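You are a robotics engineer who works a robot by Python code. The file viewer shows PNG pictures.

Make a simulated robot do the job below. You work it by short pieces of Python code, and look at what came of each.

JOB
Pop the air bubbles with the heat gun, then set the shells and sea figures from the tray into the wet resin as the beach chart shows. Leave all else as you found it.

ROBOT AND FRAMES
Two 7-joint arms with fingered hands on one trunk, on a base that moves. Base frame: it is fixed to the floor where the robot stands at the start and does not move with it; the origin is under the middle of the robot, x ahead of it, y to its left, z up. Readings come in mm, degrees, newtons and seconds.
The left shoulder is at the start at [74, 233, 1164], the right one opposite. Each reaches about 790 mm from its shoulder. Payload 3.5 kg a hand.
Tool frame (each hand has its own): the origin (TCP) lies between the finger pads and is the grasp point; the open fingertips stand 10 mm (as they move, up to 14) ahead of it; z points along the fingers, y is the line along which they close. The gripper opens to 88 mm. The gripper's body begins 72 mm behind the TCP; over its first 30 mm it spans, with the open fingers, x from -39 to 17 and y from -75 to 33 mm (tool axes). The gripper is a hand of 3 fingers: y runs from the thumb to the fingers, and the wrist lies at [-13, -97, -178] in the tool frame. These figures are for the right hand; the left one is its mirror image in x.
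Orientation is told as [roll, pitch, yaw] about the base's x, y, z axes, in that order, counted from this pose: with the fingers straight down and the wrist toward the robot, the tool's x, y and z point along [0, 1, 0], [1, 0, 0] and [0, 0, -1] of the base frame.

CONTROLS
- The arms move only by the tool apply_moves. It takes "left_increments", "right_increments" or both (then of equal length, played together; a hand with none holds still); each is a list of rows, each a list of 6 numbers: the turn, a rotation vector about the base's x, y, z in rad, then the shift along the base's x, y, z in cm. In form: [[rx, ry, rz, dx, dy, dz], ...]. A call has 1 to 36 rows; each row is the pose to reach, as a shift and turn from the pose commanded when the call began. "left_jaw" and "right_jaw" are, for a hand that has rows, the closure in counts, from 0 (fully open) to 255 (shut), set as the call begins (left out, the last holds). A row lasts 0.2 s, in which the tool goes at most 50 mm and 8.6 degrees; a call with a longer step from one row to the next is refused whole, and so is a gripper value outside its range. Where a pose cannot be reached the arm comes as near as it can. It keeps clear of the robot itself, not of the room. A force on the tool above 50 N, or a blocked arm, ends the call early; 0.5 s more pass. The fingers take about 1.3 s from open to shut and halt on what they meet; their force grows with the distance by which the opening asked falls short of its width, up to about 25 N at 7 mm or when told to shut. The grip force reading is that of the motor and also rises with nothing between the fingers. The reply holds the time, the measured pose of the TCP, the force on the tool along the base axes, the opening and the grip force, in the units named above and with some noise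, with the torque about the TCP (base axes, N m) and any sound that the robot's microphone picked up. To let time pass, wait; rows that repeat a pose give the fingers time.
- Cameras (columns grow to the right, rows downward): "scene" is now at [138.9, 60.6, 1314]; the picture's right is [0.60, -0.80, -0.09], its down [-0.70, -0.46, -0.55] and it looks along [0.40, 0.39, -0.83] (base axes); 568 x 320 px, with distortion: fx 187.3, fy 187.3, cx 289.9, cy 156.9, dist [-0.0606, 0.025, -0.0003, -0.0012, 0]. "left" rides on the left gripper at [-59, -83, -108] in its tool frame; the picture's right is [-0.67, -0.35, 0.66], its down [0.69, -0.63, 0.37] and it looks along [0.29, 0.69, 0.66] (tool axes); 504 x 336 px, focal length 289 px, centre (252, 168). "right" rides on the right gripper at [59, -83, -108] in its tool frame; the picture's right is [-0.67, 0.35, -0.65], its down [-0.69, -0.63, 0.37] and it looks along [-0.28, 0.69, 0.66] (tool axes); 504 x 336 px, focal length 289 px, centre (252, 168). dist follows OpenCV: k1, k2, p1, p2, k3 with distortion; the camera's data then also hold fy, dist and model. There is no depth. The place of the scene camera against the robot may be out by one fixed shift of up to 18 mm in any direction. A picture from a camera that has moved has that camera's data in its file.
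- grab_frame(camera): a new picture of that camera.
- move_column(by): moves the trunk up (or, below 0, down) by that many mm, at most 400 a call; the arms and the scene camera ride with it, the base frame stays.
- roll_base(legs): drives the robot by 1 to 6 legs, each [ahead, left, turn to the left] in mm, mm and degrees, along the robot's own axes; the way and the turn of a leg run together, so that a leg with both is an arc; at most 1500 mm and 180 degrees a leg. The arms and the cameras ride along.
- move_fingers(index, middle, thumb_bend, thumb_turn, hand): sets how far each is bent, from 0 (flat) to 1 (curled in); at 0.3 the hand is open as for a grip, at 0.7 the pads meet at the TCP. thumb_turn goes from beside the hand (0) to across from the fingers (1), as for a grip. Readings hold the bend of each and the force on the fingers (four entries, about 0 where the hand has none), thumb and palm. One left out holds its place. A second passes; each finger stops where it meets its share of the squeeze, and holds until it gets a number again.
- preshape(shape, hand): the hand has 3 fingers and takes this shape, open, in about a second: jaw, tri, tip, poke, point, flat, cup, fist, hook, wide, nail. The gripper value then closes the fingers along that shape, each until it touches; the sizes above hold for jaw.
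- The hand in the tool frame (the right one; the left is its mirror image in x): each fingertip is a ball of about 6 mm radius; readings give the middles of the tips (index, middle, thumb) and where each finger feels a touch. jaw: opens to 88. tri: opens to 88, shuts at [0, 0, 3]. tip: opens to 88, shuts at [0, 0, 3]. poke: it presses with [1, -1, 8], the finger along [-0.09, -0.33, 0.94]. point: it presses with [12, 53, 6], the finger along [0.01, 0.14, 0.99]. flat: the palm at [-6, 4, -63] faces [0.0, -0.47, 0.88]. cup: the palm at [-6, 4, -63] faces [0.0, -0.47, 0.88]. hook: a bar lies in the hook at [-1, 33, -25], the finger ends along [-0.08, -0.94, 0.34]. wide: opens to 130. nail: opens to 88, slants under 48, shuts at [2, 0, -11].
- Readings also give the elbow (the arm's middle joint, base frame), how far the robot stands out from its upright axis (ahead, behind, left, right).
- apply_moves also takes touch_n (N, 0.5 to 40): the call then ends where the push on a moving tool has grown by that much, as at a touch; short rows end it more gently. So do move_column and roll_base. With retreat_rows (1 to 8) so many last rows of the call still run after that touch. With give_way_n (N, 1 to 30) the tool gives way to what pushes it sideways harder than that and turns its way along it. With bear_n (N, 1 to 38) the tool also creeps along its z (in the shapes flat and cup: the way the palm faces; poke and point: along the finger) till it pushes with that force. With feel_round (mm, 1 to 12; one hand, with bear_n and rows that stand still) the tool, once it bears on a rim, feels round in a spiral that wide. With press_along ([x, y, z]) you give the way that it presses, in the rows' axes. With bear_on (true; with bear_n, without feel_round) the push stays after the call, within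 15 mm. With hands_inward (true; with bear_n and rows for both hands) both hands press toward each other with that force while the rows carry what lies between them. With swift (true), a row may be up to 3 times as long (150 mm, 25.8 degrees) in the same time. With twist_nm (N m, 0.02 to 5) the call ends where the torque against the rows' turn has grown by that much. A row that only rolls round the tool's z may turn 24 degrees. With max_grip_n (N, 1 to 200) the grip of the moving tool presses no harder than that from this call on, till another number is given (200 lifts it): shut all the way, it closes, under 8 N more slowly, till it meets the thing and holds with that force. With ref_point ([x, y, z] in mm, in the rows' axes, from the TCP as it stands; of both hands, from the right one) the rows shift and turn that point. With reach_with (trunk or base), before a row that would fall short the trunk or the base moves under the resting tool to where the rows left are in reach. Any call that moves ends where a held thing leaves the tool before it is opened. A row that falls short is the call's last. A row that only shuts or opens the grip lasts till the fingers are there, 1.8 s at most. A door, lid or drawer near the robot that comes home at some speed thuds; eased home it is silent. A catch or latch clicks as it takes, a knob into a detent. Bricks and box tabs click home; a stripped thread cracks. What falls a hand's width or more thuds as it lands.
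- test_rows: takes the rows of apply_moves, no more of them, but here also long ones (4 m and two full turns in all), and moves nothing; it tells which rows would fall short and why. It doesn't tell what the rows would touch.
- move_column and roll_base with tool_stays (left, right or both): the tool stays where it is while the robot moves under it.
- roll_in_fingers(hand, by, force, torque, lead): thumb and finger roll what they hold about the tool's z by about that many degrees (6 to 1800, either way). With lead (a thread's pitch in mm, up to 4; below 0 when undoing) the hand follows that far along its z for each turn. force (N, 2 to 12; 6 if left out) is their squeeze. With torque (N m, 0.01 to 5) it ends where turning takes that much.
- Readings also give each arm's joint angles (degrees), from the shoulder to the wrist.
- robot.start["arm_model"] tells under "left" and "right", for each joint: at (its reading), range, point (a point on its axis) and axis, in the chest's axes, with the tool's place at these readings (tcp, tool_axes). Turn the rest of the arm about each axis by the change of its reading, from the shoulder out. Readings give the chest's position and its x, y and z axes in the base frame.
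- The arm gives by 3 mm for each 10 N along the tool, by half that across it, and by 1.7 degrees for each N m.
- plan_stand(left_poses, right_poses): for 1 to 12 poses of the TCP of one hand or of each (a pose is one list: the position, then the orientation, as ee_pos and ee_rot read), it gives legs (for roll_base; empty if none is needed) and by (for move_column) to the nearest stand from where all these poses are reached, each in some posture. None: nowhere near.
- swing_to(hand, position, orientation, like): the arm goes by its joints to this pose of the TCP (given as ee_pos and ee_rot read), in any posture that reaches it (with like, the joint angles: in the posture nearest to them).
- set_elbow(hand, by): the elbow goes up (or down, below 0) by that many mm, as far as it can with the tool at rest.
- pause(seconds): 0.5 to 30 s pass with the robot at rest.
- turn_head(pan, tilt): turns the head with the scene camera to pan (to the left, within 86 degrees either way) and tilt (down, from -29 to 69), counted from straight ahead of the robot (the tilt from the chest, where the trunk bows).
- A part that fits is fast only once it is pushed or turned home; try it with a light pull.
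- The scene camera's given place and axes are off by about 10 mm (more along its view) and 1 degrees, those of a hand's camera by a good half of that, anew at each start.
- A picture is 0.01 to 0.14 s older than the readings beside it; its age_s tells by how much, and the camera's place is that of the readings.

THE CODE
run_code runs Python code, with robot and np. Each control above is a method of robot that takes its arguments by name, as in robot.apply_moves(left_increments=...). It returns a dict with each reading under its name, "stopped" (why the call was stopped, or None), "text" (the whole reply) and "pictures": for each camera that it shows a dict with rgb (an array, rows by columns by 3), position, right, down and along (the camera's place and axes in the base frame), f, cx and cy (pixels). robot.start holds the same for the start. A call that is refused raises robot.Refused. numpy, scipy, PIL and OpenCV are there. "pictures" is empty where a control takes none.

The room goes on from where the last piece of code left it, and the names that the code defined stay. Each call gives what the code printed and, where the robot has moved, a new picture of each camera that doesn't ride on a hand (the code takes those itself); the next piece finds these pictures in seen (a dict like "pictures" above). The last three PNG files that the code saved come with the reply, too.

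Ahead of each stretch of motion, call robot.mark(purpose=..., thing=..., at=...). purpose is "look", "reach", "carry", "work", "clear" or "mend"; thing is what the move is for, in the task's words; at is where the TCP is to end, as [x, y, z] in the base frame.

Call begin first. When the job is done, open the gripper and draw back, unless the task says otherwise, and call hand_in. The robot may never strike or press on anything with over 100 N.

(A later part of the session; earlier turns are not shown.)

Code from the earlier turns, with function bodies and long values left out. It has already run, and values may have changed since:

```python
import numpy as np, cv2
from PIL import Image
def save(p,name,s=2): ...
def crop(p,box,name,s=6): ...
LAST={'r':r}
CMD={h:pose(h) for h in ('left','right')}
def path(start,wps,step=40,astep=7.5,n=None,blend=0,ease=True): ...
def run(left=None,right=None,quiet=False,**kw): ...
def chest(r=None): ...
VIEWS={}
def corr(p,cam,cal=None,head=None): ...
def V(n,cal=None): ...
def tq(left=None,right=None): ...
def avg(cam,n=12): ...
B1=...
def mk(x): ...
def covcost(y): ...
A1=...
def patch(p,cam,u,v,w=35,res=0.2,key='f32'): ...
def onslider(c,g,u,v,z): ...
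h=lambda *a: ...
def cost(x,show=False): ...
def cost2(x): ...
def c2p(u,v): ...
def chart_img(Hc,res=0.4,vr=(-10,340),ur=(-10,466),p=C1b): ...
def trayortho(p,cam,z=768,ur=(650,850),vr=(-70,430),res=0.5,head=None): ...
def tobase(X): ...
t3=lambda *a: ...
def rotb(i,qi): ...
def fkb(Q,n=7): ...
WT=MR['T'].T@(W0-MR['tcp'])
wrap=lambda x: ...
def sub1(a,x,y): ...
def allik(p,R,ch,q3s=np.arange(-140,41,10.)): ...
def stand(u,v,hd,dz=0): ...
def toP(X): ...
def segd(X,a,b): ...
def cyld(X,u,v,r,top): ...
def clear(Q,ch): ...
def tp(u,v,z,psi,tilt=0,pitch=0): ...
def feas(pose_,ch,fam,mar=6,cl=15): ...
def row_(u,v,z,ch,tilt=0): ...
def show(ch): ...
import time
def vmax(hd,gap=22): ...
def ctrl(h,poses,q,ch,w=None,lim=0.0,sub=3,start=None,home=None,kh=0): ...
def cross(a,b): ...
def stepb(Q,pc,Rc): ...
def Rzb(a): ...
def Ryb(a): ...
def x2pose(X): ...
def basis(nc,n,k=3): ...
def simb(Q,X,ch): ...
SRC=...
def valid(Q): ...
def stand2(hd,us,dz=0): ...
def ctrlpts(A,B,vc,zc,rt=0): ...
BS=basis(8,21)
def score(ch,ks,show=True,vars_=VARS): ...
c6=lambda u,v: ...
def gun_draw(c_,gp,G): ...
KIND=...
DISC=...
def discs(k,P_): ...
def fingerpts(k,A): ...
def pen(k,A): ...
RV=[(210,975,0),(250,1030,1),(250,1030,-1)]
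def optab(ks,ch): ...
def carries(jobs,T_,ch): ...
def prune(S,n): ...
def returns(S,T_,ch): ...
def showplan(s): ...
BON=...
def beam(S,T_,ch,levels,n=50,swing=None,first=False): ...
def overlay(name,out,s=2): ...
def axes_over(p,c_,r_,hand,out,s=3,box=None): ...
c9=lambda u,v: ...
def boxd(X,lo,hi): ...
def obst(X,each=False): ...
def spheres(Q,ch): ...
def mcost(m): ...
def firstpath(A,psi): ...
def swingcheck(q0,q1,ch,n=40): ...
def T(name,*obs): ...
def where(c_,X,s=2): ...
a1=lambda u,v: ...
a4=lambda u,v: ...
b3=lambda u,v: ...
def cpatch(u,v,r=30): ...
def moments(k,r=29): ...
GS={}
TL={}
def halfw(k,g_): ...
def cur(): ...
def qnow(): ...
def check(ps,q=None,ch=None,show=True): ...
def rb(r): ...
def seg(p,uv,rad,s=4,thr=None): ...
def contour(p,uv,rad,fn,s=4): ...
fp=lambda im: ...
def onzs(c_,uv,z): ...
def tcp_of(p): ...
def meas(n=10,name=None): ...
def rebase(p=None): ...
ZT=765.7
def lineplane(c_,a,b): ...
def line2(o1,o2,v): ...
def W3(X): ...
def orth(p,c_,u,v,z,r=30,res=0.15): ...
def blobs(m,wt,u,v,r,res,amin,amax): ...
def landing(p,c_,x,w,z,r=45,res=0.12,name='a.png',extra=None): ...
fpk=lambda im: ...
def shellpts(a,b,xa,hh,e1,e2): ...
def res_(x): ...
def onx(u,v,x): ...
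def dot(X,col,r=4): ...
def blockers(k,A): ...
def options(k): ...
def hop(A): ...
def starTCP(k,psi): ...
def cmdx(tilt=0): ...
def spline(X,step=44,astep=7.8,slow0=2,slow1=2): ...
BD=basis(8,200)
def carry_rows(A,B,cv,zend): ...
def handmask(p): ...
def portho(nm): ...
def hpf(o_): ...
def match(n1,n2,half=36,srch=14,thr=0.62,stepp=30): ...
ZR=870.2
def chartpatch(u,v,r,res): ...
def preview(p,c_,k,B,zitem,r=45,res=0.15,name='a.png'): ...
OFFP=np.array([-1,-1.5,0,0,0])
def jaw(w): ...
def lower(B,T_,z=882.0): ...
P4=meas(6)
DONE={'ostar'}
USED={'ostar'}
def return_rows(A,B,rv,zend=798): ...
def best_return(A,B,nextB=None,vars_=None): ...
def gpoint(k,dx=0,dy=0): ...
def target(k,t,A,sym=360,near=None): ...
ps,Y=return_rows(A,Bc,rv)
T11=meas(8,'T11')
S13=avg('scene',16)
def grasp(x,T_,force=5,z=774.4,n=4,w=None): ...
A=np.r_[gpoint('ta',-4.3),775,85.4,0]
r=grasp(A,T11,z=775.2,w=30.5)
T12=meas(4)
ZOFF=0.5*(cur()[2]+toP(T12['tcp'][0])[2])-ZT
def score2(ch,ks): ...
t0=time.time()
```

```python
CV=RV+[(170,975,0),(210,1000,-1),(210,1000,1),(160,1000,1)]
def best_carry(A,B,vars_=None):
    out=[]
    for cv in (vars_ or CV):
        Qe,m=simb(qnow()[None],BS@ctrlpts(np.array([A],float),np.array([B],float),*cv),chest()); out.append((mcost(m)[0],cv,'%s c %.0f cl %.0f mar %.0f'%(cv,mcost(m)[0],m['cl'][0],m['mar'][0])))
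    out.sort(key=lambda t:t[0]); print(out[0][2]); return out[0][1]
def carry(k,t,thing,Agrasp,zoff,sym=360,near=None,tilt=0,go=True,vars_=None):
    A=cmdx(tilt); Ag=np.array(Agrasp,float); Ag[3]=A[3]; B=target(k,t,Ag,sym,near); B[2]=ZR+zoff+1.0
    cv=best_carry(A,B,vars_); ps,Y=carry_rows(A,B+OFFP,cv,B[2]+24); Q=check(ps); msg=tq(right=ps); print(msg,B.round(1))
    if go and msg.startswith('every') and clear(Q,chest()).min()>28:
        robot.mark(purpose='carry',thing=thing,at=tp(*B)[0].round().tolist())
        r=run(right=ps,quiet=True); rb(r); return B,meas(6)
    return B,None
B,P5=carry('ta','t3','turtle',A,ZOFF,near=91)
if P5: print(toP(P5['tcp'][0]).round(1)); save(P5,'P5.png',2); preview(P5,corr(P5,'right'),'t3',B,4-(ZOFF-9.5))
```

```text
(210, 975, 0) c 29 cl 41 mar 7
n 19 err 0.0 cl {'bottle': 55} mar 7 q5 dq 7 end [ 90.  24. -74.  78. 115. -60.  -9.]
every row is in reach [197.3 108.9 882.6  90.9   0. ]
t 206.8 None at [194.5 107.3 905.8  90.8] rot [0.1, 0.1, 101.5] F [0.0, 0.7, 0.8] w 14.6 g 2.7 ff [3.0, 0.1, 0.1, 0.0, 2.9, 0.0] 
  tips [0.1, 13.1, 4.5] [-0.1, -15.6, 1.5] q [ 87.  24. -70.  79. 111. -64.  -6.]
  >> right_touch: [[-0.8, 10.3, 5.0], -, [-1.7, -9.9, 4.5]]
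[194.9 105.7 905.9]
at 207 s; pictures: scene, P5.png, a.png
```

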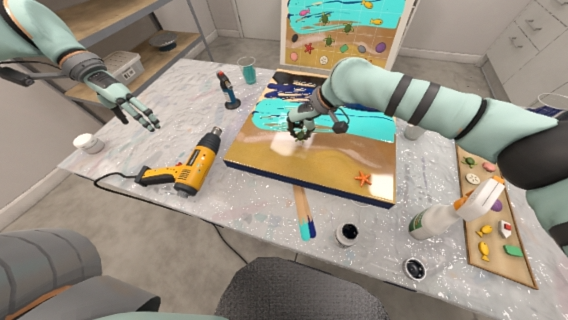

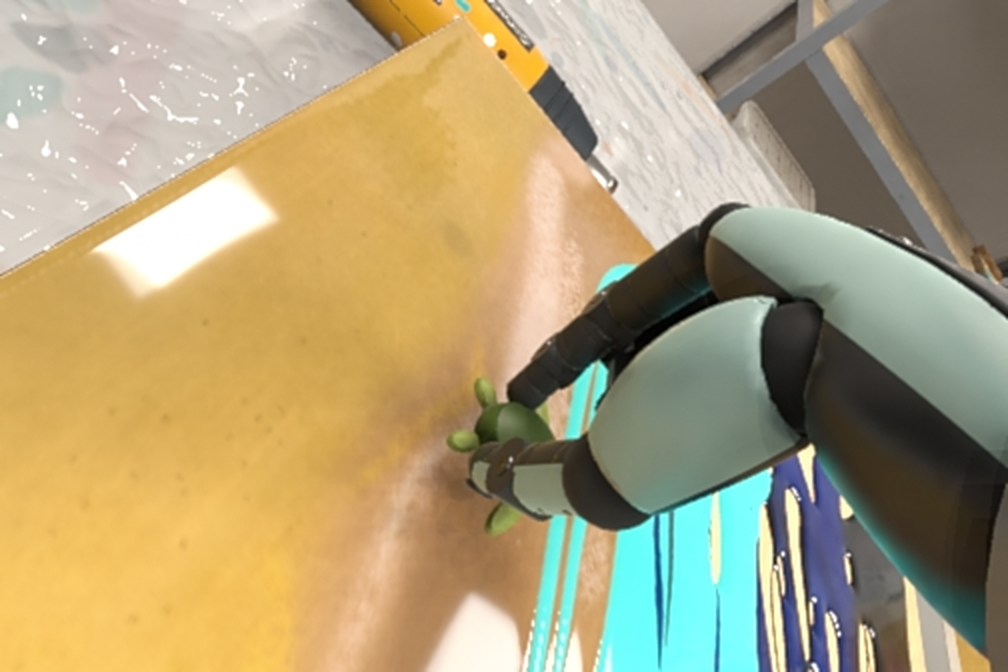

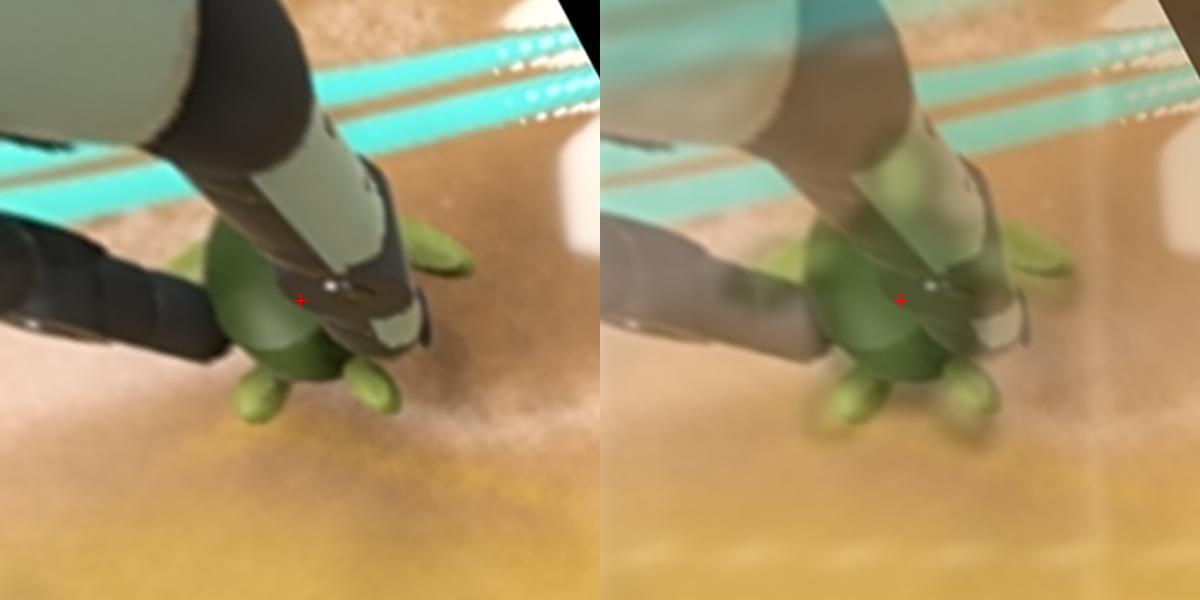

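```python
B[:2]+=[-1.5,-2.5]
r=lower(B,P5,z=881.8)
P6=meas(4); print(toP(P6['tcp'][0]).round(1)); crop(P6,(190,150,300,280),'a.png',7)
DONE|={'ta'}; USED|={'t3'}
Image.fromarray(np.hstack([trayortho(T11,'right',z=771,ur=(680,810),vr=(-50,90),res=0.2),trayortho(A1,'right',z=771,ur=(680,810),vr=(-50,90),res=0.2)])).save('b.png')
```

```text
resync right
t 208.6 stopped in row 5 (right hand): the force on the tool changed by as much as was asked; the commanded pose now lies on the row's line, as far along as the tool got at [195.5 104.5 882.1  90.8] rot [0.1, 0.1, 101.5] F [-1.2, 0.3, 0.7] w 14.8 g 3.7 ff [3.1, 0.0, 0.0, 0.1, 2.9, 0.0] 
  tips [1.0, 12.6, 4.4] [0.1, -13.4, 2.7] q [ 84.  23. -71.  78. 109. -62.  -8.]
  >> right_touch: [[-0.8, 9.2, 5.2], -, [-0.4, -10.4, 2.7]]
[195.6 105.4 881.3]
at 209 s; pictures: scene, a.png, b.png
```

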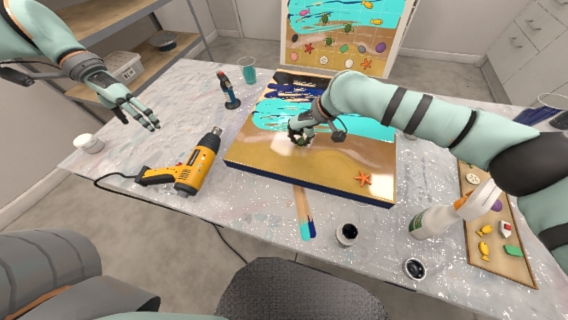

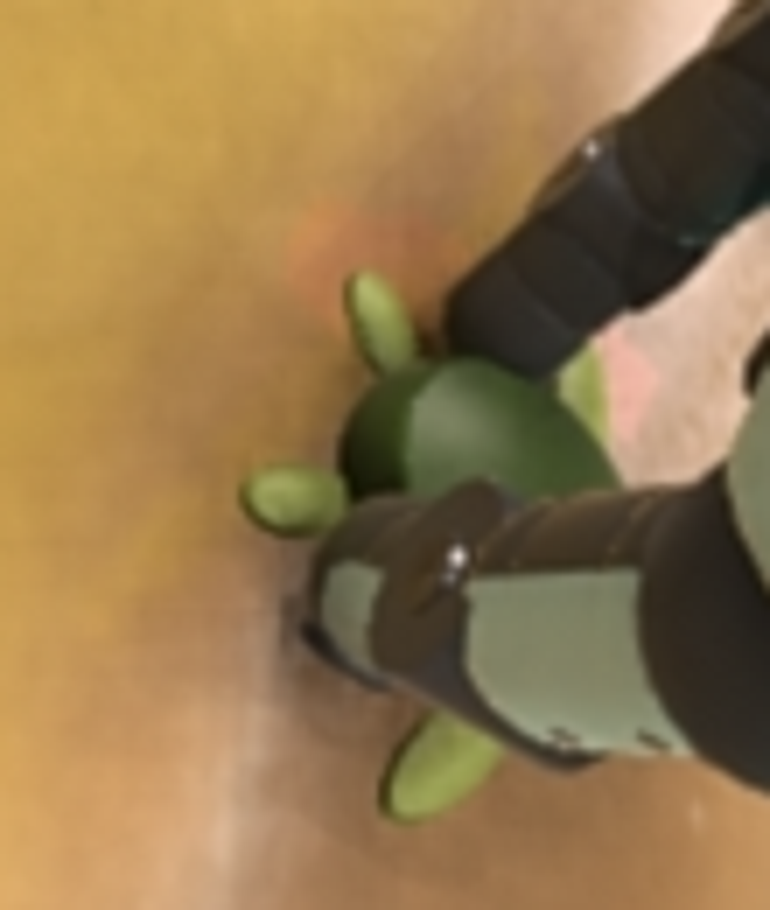

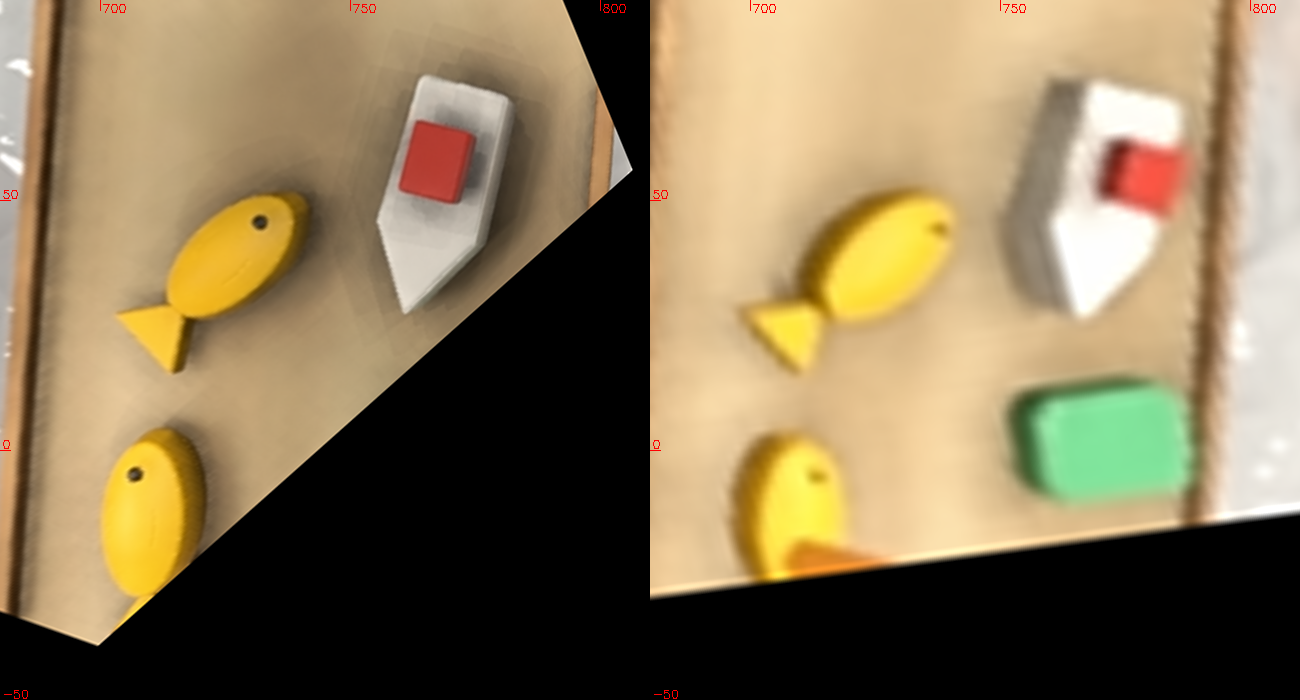

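```python
P6=meas(16); save(P6,'a.png',3)
a=orth(P6,corr(P6,'right'),185,108,ZR,45,0.15); b=orth(P5,corr(P5,'right'),185,108,ZR,45,0.15); c=orth(B1,V('B1'),185,108,ZR,45,0.15)
Image.fromarray(np.clip(np.hstack([a,b,c]),0,255).astype(np.uint8)).save('b.png')
print(LAST['r']['text'])
```

```text
t: 208.6
left_ee_pos: [475.7, 289.8, 1002.4]
left_ee_rot: [-8.9, -5.1, -81.4]
left_wrist_force: [-0.1, 0.9, -0.9]
left_torque: [0.03, -0.01, 0.01]
left_width: 87.5
left_grasp_force: 0.2
left_shape: jaw
left_bend: [0.3, 0.3, 0.33, 0.97]
left_finger forces: [0.0, 0.0, 0.1, 0.0, 0.1, 0.0]
left_fingertips: [[-4.7, 49.1, 1.8], [9.0, 49.5, 4.0], [0.3, -50.1, 1.0]]
left_joint angles: [111.4, 108.6, -118.7, 87.4, -68.3, 111.6, 43.1]
left_elbow: [237.1, 295.4, 1231.1]
right_ee_pos: [674.6, -33.7, 882.1]
right_ee_rot: [0.1, 0.1, 101.5]
right_wrist_force: [-1.2, 0.3, 0.7]
right_torque: [0.01, 0.01, 0.01]
right_width: 14.8
right_grasp_force: 3.7
right_shape: tip
right_bend: [0.62, 0.98, 0.63, 1.0]
right_finger forces: [3.1, 0.0, 0.0, 0.1, 2.9, 0.0]
right_fingertips: [[1.0, 12.6, 4.4], [-7.4, -2.8, -44.5], [0.1, -13.4, 2.7]]
right_touch: [[-0.8, 9.2, 5.2], -, [-0.4, -10.4, 2.7]]
right_joint angles: [84.3, 22.9, -70.9, 78.5, 108.8, -62.3, -7.6]
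right_elbow: [640.1, -409.9, 1078.4]
right joints allow a turn about the tool's z of: [140.0, -60.0]
trunk travel left (down, up): [-214.0, 241.0]
robot x, y, heading: [223.8, -238.4, 10.8]
stands out: [548.0, 252.0, 636.0, 314.0]
chest position: [242.9, -230.6, 1136.7]
chest axes: [[0.9702, 0.185, -0.1563], [-0.1876, 0.9822, -0.0019], [0.1532, 0.0312, 0.9877]]
head pan, tilt: [17.9, 47.9]
stopped in row 5 (right hand): the force on the tool changed by as much as was asked; the commanded pose now lies on the row's line, as far along as the tool got
at 209 s; pictures: a.png, b.png
```

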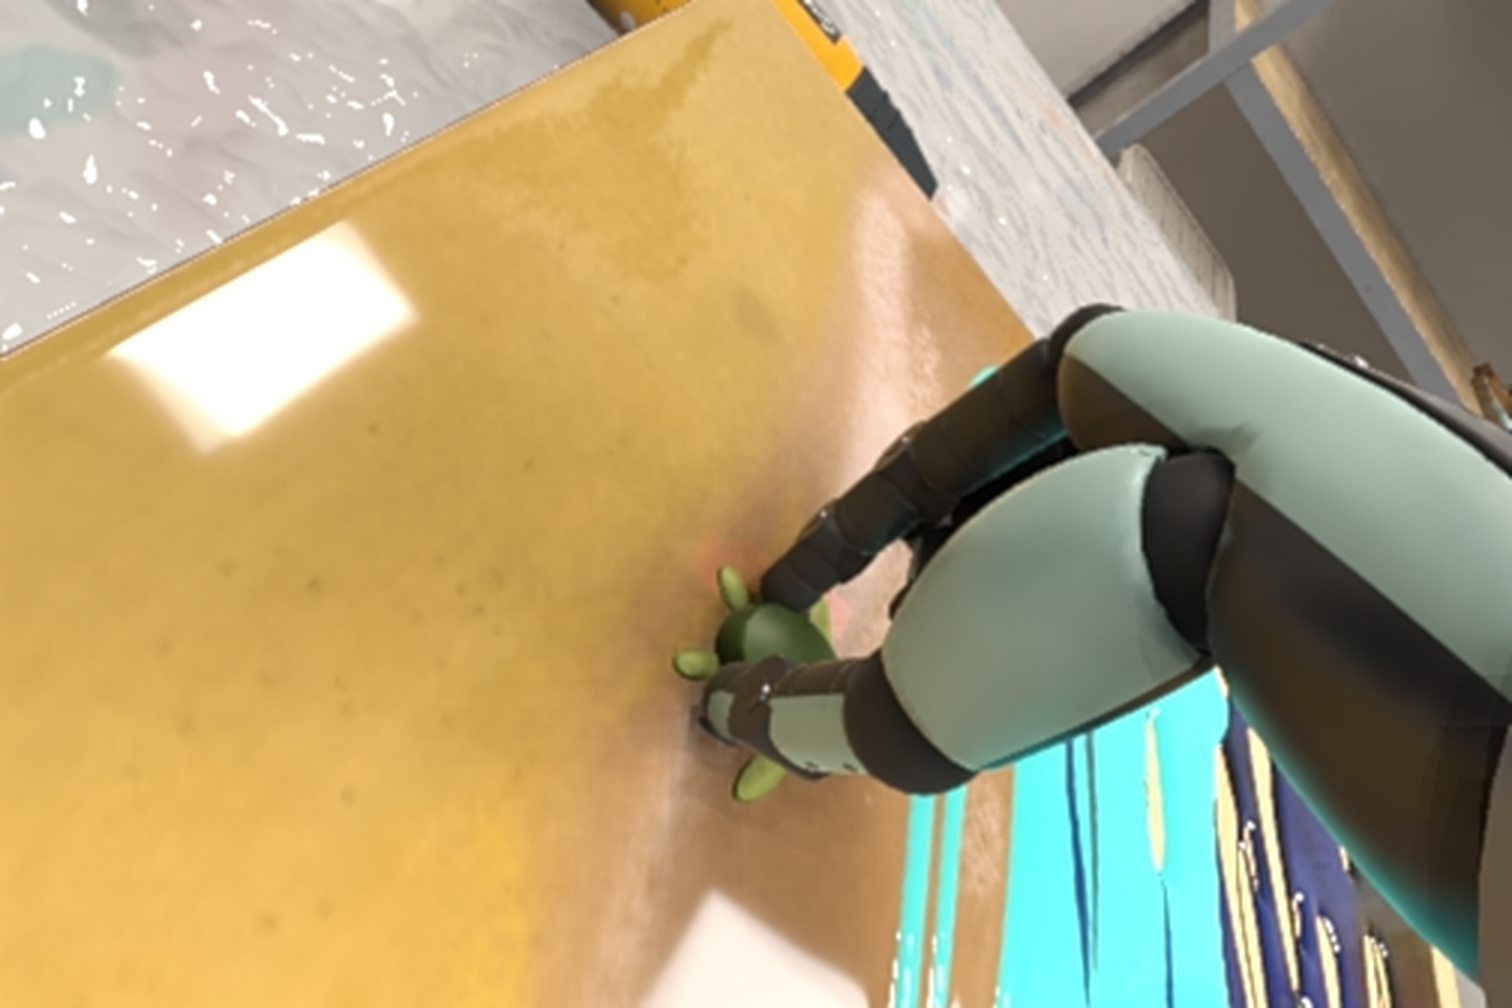

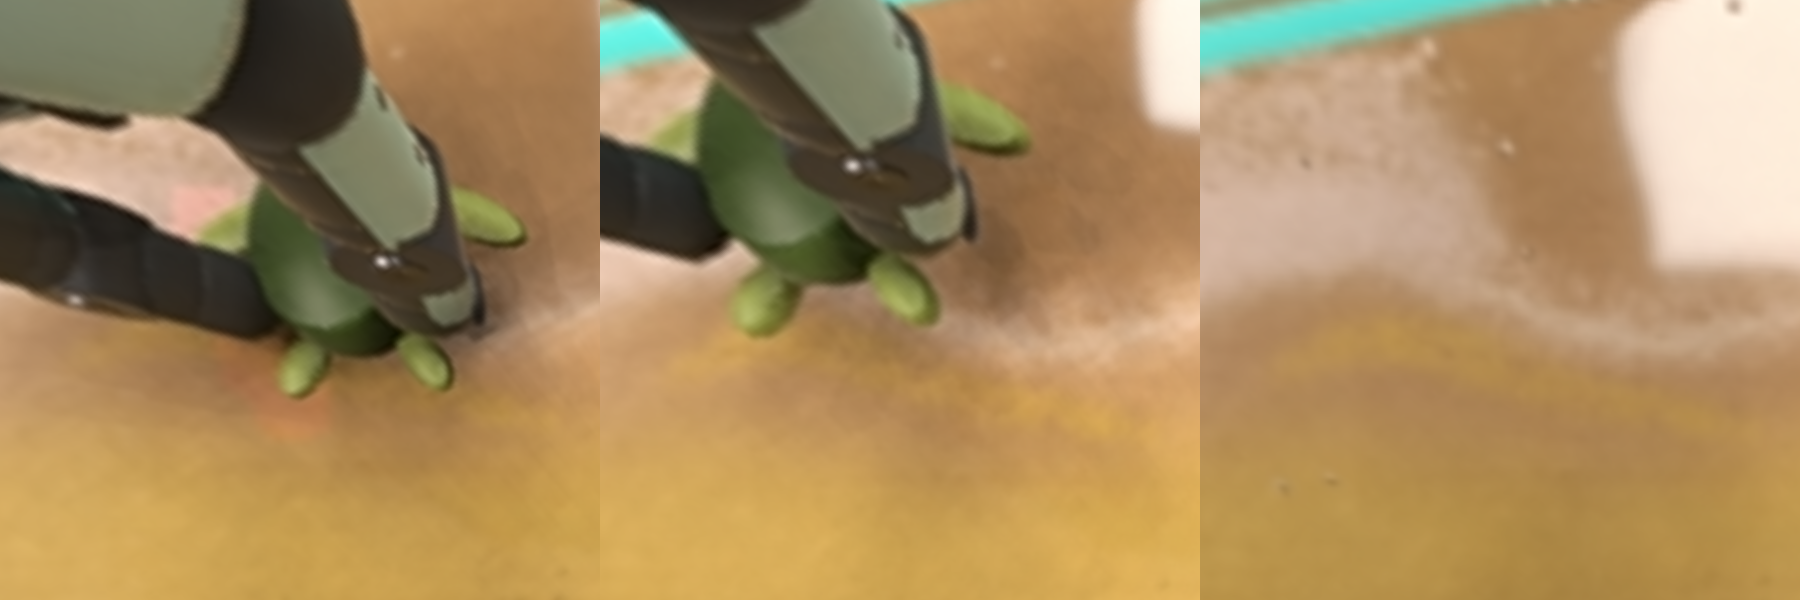

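```python
p_,R_=CMD['right']
robot.mark(purpose='clear',thing='turtle',at=(p_+[0,0,35]).round().tolist())
r=run(right=[(p_+[0,0,1.5],R_)],quiet=True); rb(r); P7=meas(4); crop(P7,(190,150,300,280),'a.png',7)
p_,R_=CMD['right']
r=run(right=[(p_,R_),(p_+[0,0,8],R_),(p_+[0,0,30],R_)],right_jaw=jaw(31),quiet=True); rb(r)
P8=meas(10); save(P8,'b.png',2)
a=orth(P8,corr(P8,'right'),190,108,ZR,45,0.15); b=orth(P8,corr(P8,'right'),190,108,ZR+4,45,0.15); c=chartpatch(191,109.5,45,0.15)
Image.fromarray(np.clip(np.hstack([a,0.5*b+0.5*c]),0,255).astype(np.uint8)).save('c.png')
```

```text
t 209.3 None at [195.9 105.4 881.6  90.8] rot [0.1, 0.1, 101.5] F [-0.7, -0.4, 0.0] w 14.8 g 3.3 ff [2.9, 0.0, 0.1, 0.0, 2.7, 0.1] 
  tips [1.0, 12.6, 4.4] [0.1, -13.4, 2.7] q [ 84.  23. -71.  78. 109. -62.  -8.]
  >> right_touch: [[-0.7, 10.0, 5.5], -, [-1.0, -9.9, 3.8]]
t 211.3 None at [195.2 104.5 913.8  90.8] rot [0.0, 0.2, 101.5] F [0.0, -0.7, 0.7] w 28.0 g 0.1 ff [0.0, 0.1, 0.0, 0.0, 0.1, 0.1] 
  tips [0.0, 20.9, 4.2] [0.4, -21.2, 2.8] q [ 87.  24. -70.  80. 111. -65.  -5.]
at 211 s; pictures: scene, a.png, b.png, c.png
```

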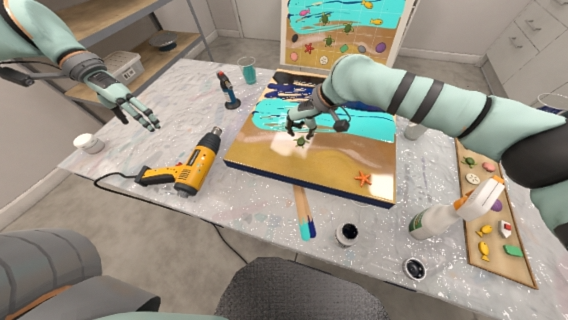

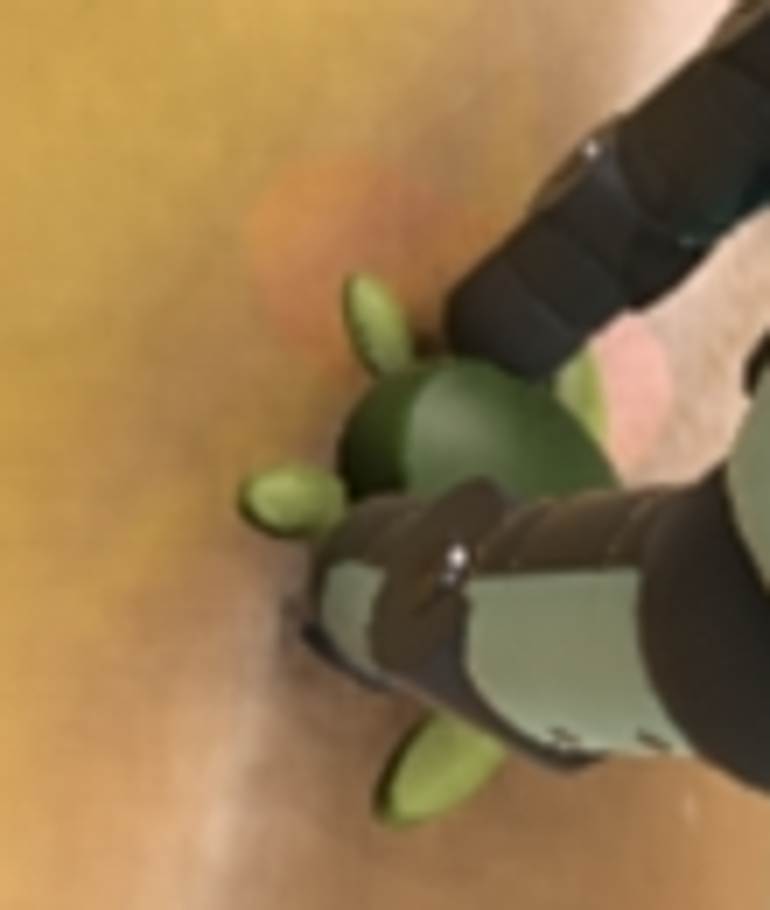

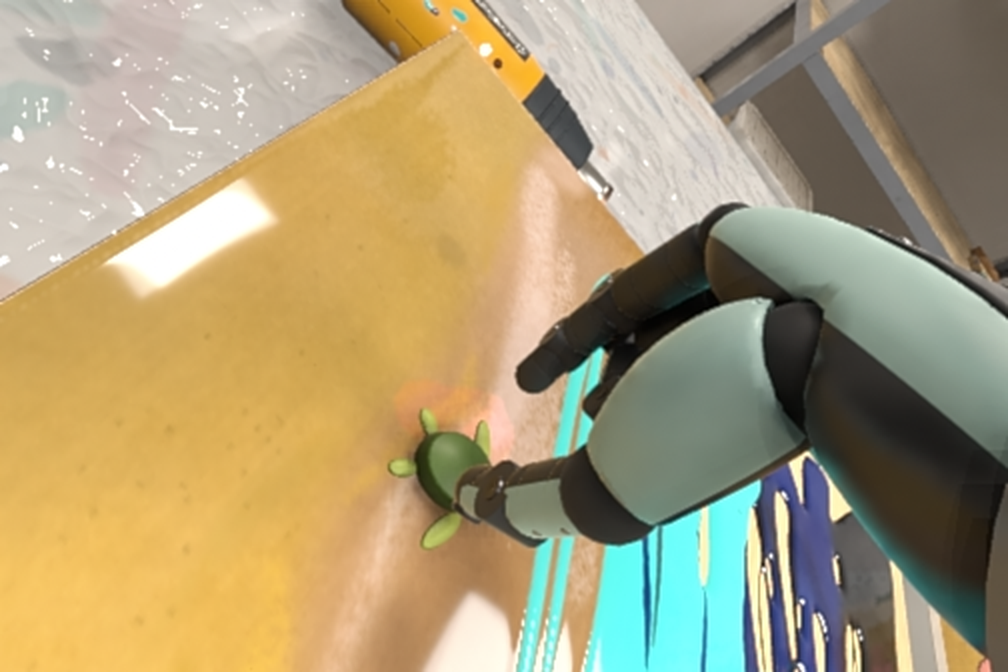

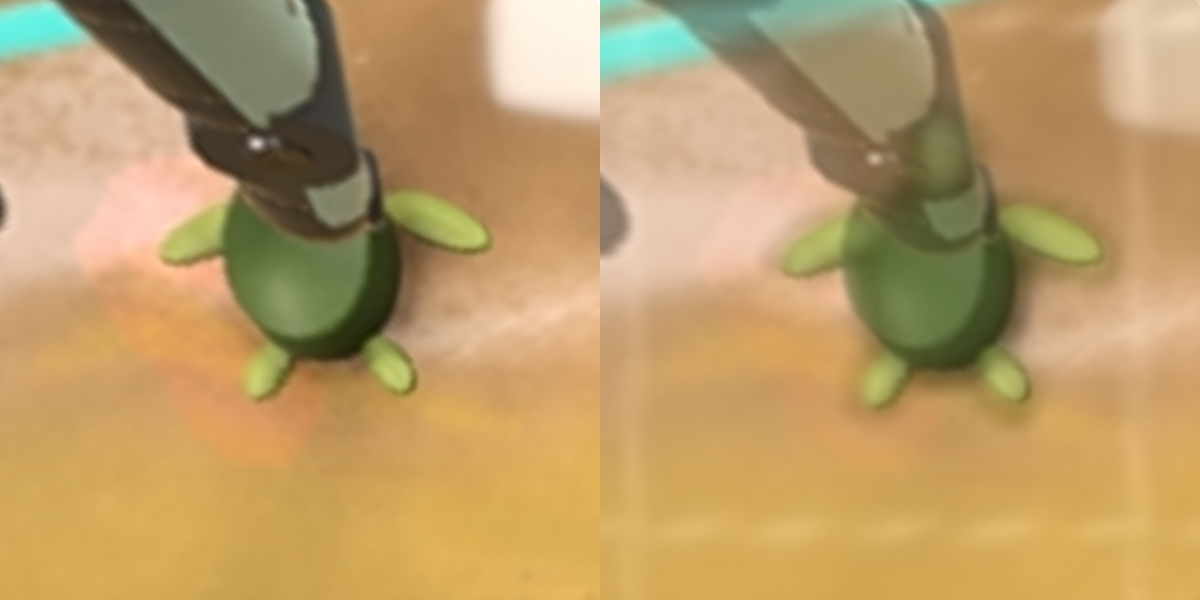

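```python
S14=avg('scene',30); crop(S14,(270,115,335,170),'a.png',12)
a=orth(P8,corr(P8,'right'),178,106,ZR,45,0.15); b=orth(B1,V('B1'),178.5,106.5,ZR,45,0.15); c=orth(P5,corr(P5,'right'),178,106,ZR,45,0.15)
def chroma(x): x=np.maximum(x,1); return np.log(x[...,0]/x[...,1]),np.log(x[...,2]/x[...,1])
ra,ba_=chroma(a); rb_,bb=chroma(b)
Image.fromarray(np.clip(np.hstack([a,b,np.repeat(((ra-rb_)*600+128)[...,None],3,2)]),0,255).astype(np.uint8)).save('b.png')
for (x,y) in ((210,210),(300,300),(330,420),(100,230),(120,450)): print((x,y),a[y-6:y+6,x-6:x+6].mean((0,1)).round(),b[y-6:y+6,x-6:x+6].mean((0,1)).round())
Image.fromarray(np.clip(orth(P4,corr(P4,'right'),378,45,ZR,45,0.15),0,255).astype(np.uint8)).save('c.png')
```

```text
(210, 210) [254. 206. 190.] [206. 177. 157.]
(300, 300) [204. 153. 100.] [184. 147. 108.]
(330, 420) [224. 159.  94.] [173. 133.  82.]
(100, 230) [233. 200. 178.] [209. 180. 160.]
(120, 450) [207. 164.  91.] [183. 144.  81.]
at 211 s; pictures: a.png, b.png, c.png
```

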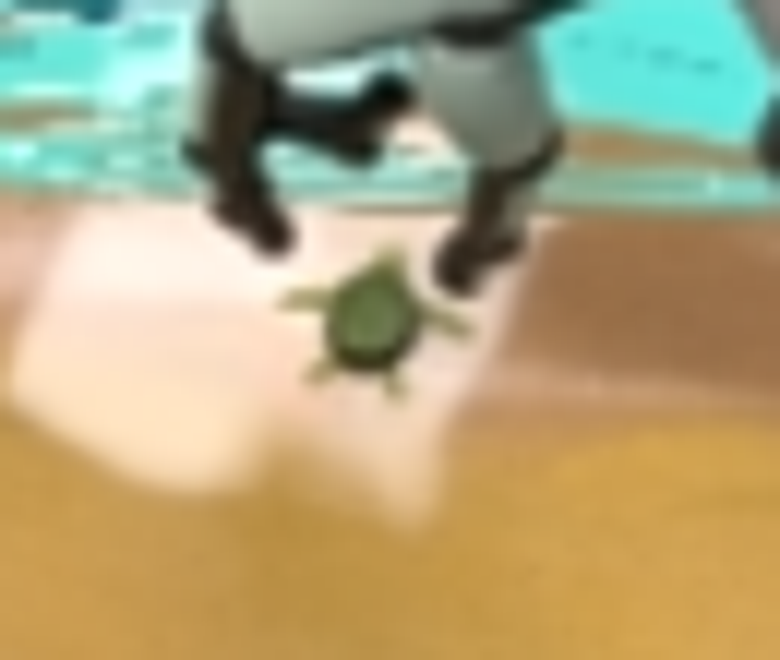

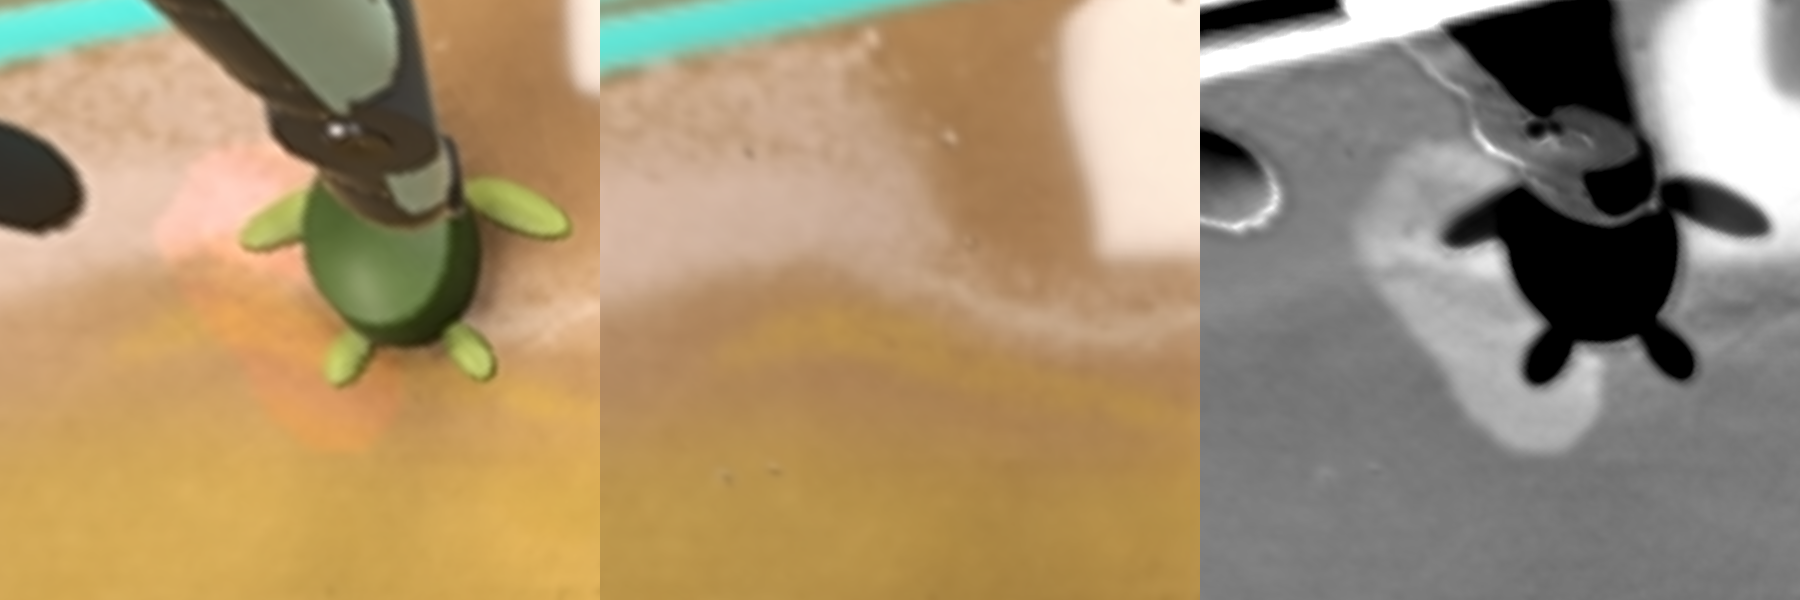

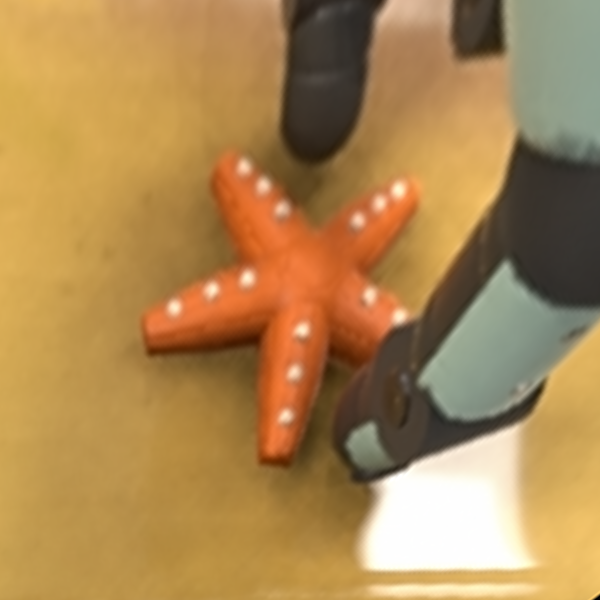

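```python
import inspect
print(KIND,DISC,ZOFF)
S15=avg('scene',6); save(S15,'a.png',3)
P9=meas(8); save(P9,'b.png',2)
print(list(VIEWS.keys()))
```

```text
{'f1': 'fish', 'f2': 'fish', 'pfish': 'fish', 'fA': 'fish', 'fB': 'fish', 'ta': 'tur', 'tb': 'tur', 'tc': 'tur', 't1': 'tur', 't2': 'tur', 't3': 'tur', 'ostar': 'star', 'rstar': 'star', 'grey': 'peb', 'black': 'peb', 'glass': 'glass', 'boat': 'boat', 'purple': 'shell', 'scallop': 'shell', 'white': 'shell', 'dollar': 'disc'} {'fish': [(-7, 0, 9.5), (0, 0, 10), (7, 0, 9.5), (-23, 0, 9)], 'tur': [(2, 0, 13.5), (-2, 0, 13.5), (20, 0, 5), (4, 21, 5), (4, -21, 5), (-18, 12, 4.5), (-18, -12, 4.5)], 'star': [(0, 0, 9), (np.float64(13.0), np.float64(0.0), 5), (np.float64(20.0), np.float64(0.0), 4), (np.float64(4.017220926874317), np.float64(12.363734711836996), 5), (np.float64(6.180339887498949), np.float64(19.02113032590307), 4), (np.float64(-10.517220926874316), np.float64(7.641208279802152), 5), (np.float64(-16.180339887498945), np.float64(11.755705045849465), 4), (np.float64(-10.517220926874318), np.float64(-7.641208279802149), 5), (np.float64(-16.180339887498953), np.float64(-11.75570504584946), 4), (np.float64(4.017220926874314), np.float64(-12.363734711836997), 5), (np.float64(6.180339887498945), np.float64(-19.021130325903073), 4)], 'peb': [(5, 0, 12.5), (-5, 0, 12.5)], 'glass': [(5, 0, 13), (-5, 0, 13)], 'boat': [(-14, 0, 11), (0, 0, 11), (12, 0, 10)], 'shell': [(0, 0, 20)], 'disc': [(0, 0, 20)]} 11.379604229759707
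['L0', 'R0', 'S0', 'S1', 'L1', 'R1', 'S2', 'R2', 'L2', 'S3', 'L3', 'R3', 'R4', 'S5', 'R5', 'A1', 'A2', 'A3', 'A4', 'C1', 'T1', 'T2', 'T3', 'T4', 'T5', 'T7', 'T8', 'B1', 'B2', 'B3', 'T9', 'P1', 'P2', 'T11']
at 211 s; pictures: a.png, b.png
```

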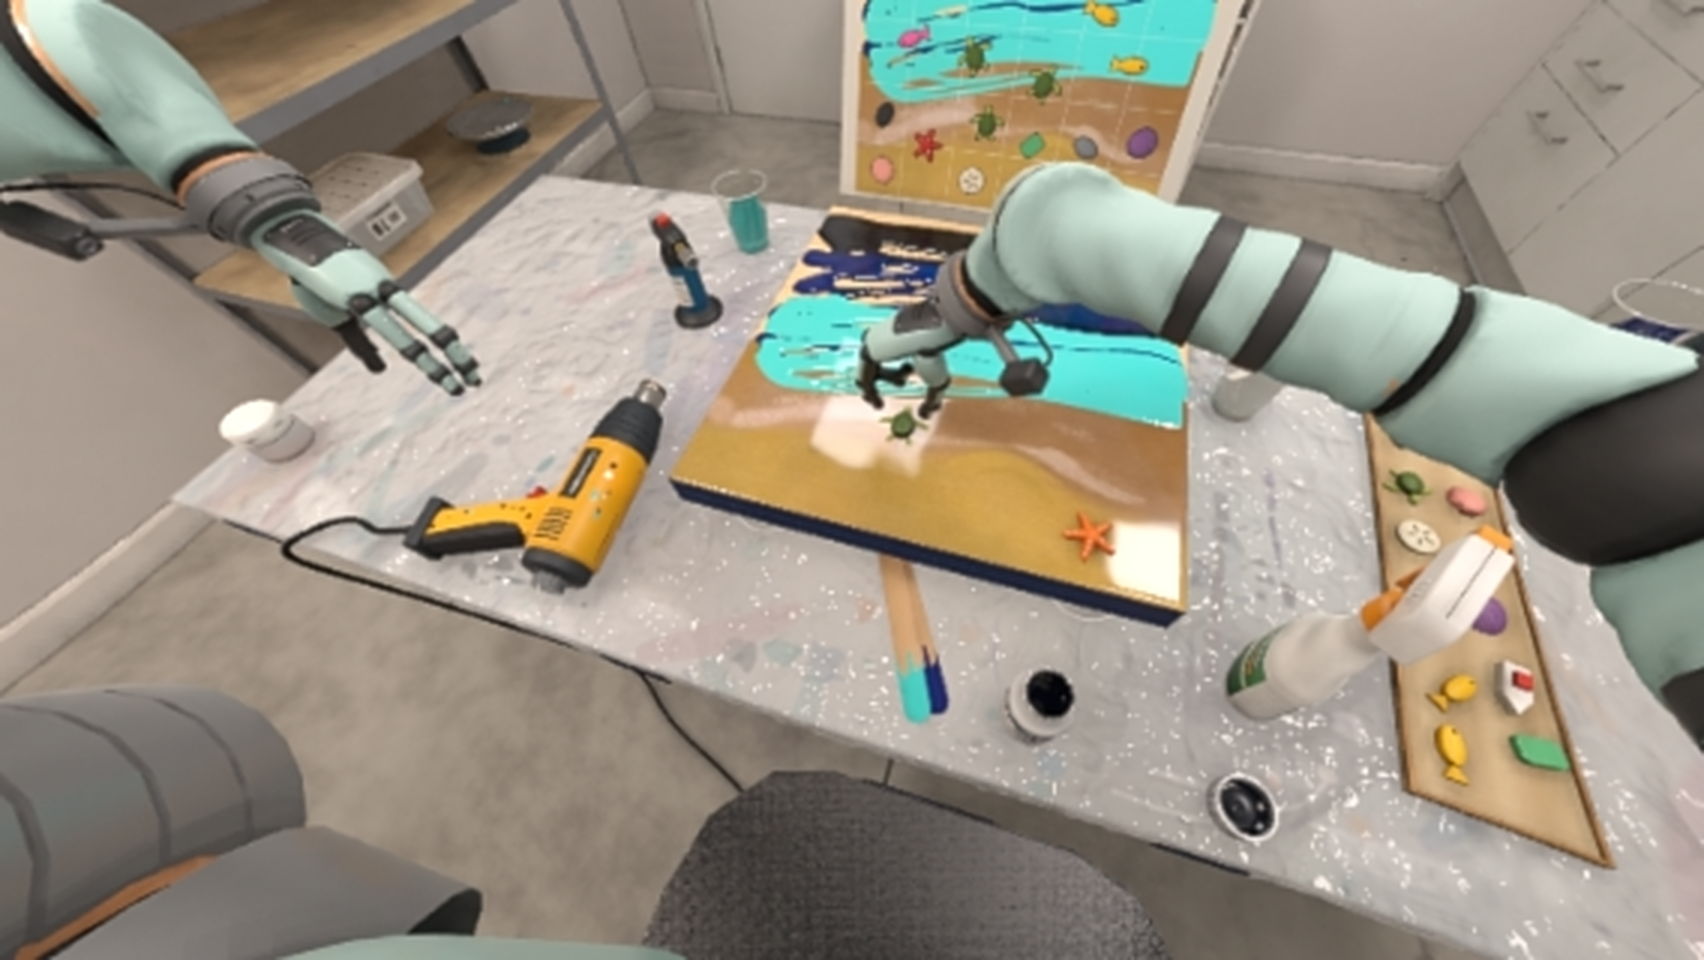

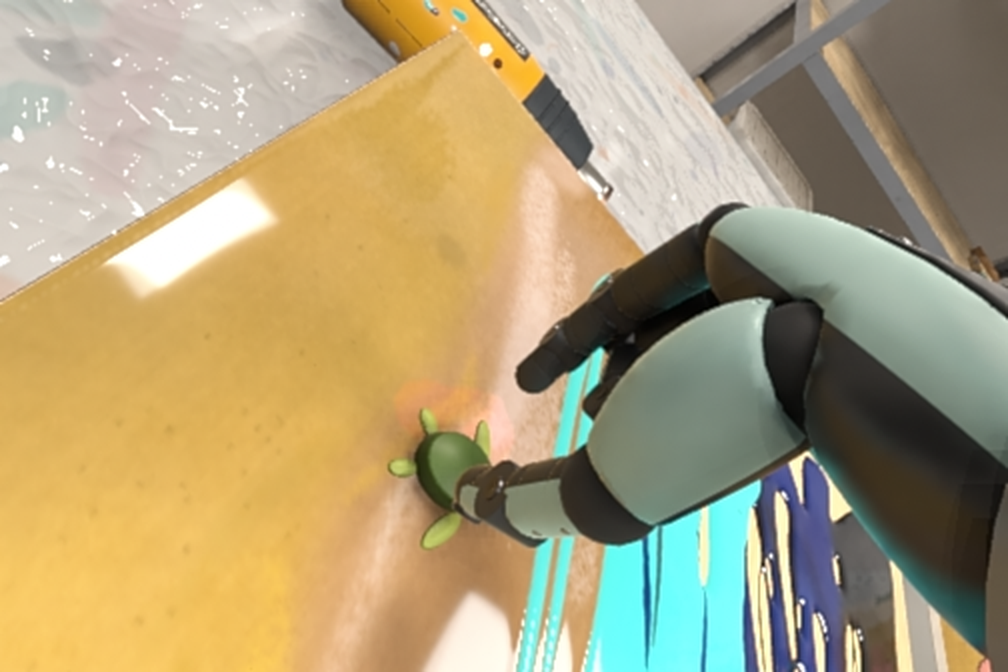

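```python
import time
SRC['f1']=(710,-12.5,85); SRC['f2']=(727,38.5,42)
ch=chest(); t0=time.time()
TA=optab(['f1','f2','purple','glass','dollar'],ch); print(len(TA),time.time()-t0)
s0=dict(q=qnow(),X=np.r_[cmdx()[:2],883,cmdx()[3],0],done=frozenset(DONE),used=frozenset(USED),cost=0,hist=[])
print(BON)
SA=beam([s0],TA,ch,5,n=40); print(time.time()-t0)
for s in SA[:3]: showplan(s)
```

```text
16 0.270733118057251
{'f1': 25, 'f2': 12, 'scallop': 14, 'glass': 10, 'ta': 8, 'dollar': 6, 'purple': 0, 'ostar': 0, 'tb': 20, 'pfish': 15, 'black': 12, 'rstar': 10, 'white': 8, 'tc': 14, 'grey': 0}
0 20 14 18
1 191 30 36
2 283 22 60
3 132 15 96
4 79 5 136
8.109633684158325
cost 136
   f1 fB psi 85 1 tilt 0 {'rv': 0, 'dpsi': np.float64(-5.799999999999983), 'c': 24, 'cl': 49, 'mar': 8} | cv 0 c 19 cl 55 mar 11 [ 26  88 -49  96 147 -61 -80] [ 86  43 -81  96  71 -82 105]
   f2 fA psi 42 -21 tilt 0 {'rv': 0, 'dpsi': np.float64(41.0), 'c': 14, 'cl': 80, 'mar': 28} | cv 0 c 16 cl 57 mar 28 [ 35  93 -65 100 136 -23 -54] [ 93  24 -85  69  80 -91 121]
   purple purple psi -107 24 tilt -15 {'rv': 0, 'dpsi': np.float64(-86.4), 'c': 16, 'cl': 59, 'mar': 9} | cv 0 c 21 cl 53 mar 10 [  78   57 -101   62  118 -108  161] [ 82  53 -82 120  65 -89  93]
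   glass glass psi 3 45 tilt 0 {'rv': 0, 'dpsi': np.float64(-21.0), 'c': 20, 'cl': 65, 'mar': 27} | cv 0 c 25 cl 57 mar 31 [ 41 103 -82 114   8 -17 100] [ 88  38 -84 107  69 -63  73]
   dollar dollar psi 13 12 tilt 0 {'rv': 0, 'dpsi': np.float64(-32.0), 'c': 15, 'cl': 64, 'mar': 39} | cv 0 c 17 cl 57 mar 35 [ 61  75 -82  79  92 -24  15] [102  15 -92 102  78 -93 135]
cost 136
   f1 fB psi 85 1 tilt 0 {'rv': 0, 'dpsi': np.float64(-5.799999999999983), 'c': 24, 'cl': 49, 'mar': 8} | cv 0 c 19 cl 55 mar 11 [ 26  88 -49  96 147 -61 -80] [ 86  43 -81  96  71 -82 105]
   f2 fA psi 42 -21 tilt 0 {'rv': 0, 'dpsi': np.float64(41.0), 'c': 14, 'cl': 80, 'mar': 28} | cv 0 c 16 cl 57 mar 28 [ 35  93 -65 100 136 -23 -54] [ 93  24 -85  69  80 -91 121]
   purple purple psi -107 24 tilt -15 {'rv': 0, 'dpsi': np.float64(-86.4), 'c': 16, 'cl': 59, 'mar': 9} | cv 0 c 21 cl 53 mar 10 [  78   57 -101   62  118 -108  161] [ 82  53 -82 120  65 -89  93]
   glass glass psi 3 45 tilt 0 {'rv': 0, 'dpsi': np.float64(-21.0), 'c': 20, 'cl': 65, 'mar': 27} | cv 0 c 25 cl 57 mar 31 [ 41 103 -82 114   8 -17 100] [ 88  38 -84 107  69 -63  73]
   dollar dollar psi 37 36 tilt 0 {'rv': 0, 'dpsi': np.float64(-8.0), 'c': 15, 'cl': 77, 'mar': 32} | cv 0 c 17 cl 57 mar 32 [ 54  70 -67  66 132 -42 -40] [ 98  22 -90 106  68 -75 104]
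cost 136
   f1 fB psi 85 1 tilt 0 {'rv': 0, 'dpsi': np.float64(-5.799999999999983), 'c': 24, 'cl': 49, 'mar': 8} | cv 0 c 19 cl 55 mar 11 [ 26  88 -49  96 147 -61 -80] [ 86  43 -81  96  71 -82 105]
   f2 fA psi 42 -21 tilt 0 {'rv': 0, 'dpsi': np.float64(41.0), 'c': 14, 'cl': 80, 'mar': 28} | cv 0 c 16 cl 57 mar 28 [ 35  93 -65 100 136 -23 -54] [ 93  24 -85  69  80 -91 121]
   purple purple psi -107 24 tilt -15 {'rv': 0, 'dpsi': np.float64(-86.4), 'c': 16, 'cl': 59, 'mar': 9} | cv 0 c 21 cl 53 mar 10 [  78   57 -101   62  118 -108  161] [ 82  53 -82 120  65 -89  93]
   glass glass psi 3 45 tilt 0 {'rv': 0, 'dpsi': np.float64(-21.0), 'c': 20, 'cl': 65, 'mar': 27} | cv 0 c 25 cl 57 mar 31 [ 41 103 -82 114   8 -17 100] [ 88  38 -84 107  69 -63  73]
   dollar dollar psi 61 60 tilt 0 {'rv': 0, 'dpsi': np.float64(16.0), 'c': 15, 'cl': 76, 'mar': 16} | cv 0 c 17 cl 57 mar 16 [ 57  62 -62  47 148 -69 -64] [ 95  26 -88 104  70 -56  67]
at 211 s; pictures: none, as the robot has not moved
```

```python
A=np.r_[gpoint('f1',0,0),775,85,0]; B=cmdx(); B[2]-=15
Bn=target('f1','fB',A); print(A,Bn)
rv=best_return(A,B,Bn)
X=(BD@ctrlpts(np.array([A],float),np.array([B],float),*rv)[0])[::-1]
def return_rows2(A,B,rv,zend=798,zstart=None):
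    X=(BD@ctrlpts(np.array([A],float),np.array([B],float),*rv)[0])[::-1]
    if zstart is not None:
        i0=np.nonzero(X[:,2]>=zstart)[0][0]; X=X[i0:].copy(); e=np.r_[B[:2],zstart,B[3:]]-X[0]; X+=np.clip(np.linspace(1,-3,len(X)),0,1)[:,None]**2*e
    i=np.nonzero(X[:,2]>=zend+8)[0][-1]; X=X[:i+1].copy(); e=np.array(A,float)-X[-1]; e[2]=0
    X+=np.clip(np.linspace(-3,1,len(X)),0,1)[:,None]**2*e; last=np.array(A,float); last[2]=zend
    return spline(np.r_[X,[last]])
ps,Y=return_rows2(A,B,rv,zstart=cmdx()[2]); print(Y.round()); Q=check(ps); print(tq(right=ps))
```

```text
[710.  -12.5 775.   85.    0. ] [378.  197.2 881.3   1.    0. ]
(210, 975, 0) c 22 cl 54 mar 8 then [19. 24. 19.]
[[198. 105. 924.  91.   0.]
 [210. 110. 945.  91.   0.]
 [244. 122. 964.  90.   0.]
 [283. 136. 970.  90.   0.]
 [323. 149. 973.  90.   0.]
 [364. 161. 974.  89.   0.]
 [404. 171. 975.  89.   0.]
 [445. 179. 975.  89.   0.]
 [487. 186. 975.  89.   0.]
 [529. 190. 974.  88.   0.]
 [570. 192. 973.  88.   0.]
 [612. 190. 971.  88.   0.]
 [653. 180. 966.  87.   0.]
 [685. 156. 956.  87.   0.]
 [702. 122. 941.  86.   0.]
 [708.  85. 921.  86.   0.]
 [709.  52. 896.  86.   0.]
 [710.  22. 866.  85.   0.]
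 [710.  -1. 831.  85.   0.]
 [710. -12. 808.  85.   0.]
 [710. -12. 798.  85.   0.]]
n 21 err 0.0 cl {'bottle': 50} mar 8 q5 dq 9 end [ 26.  92. -48.  98. 149. -62. -79.]
every row is in reach
at 211 s; pictures: scene
```

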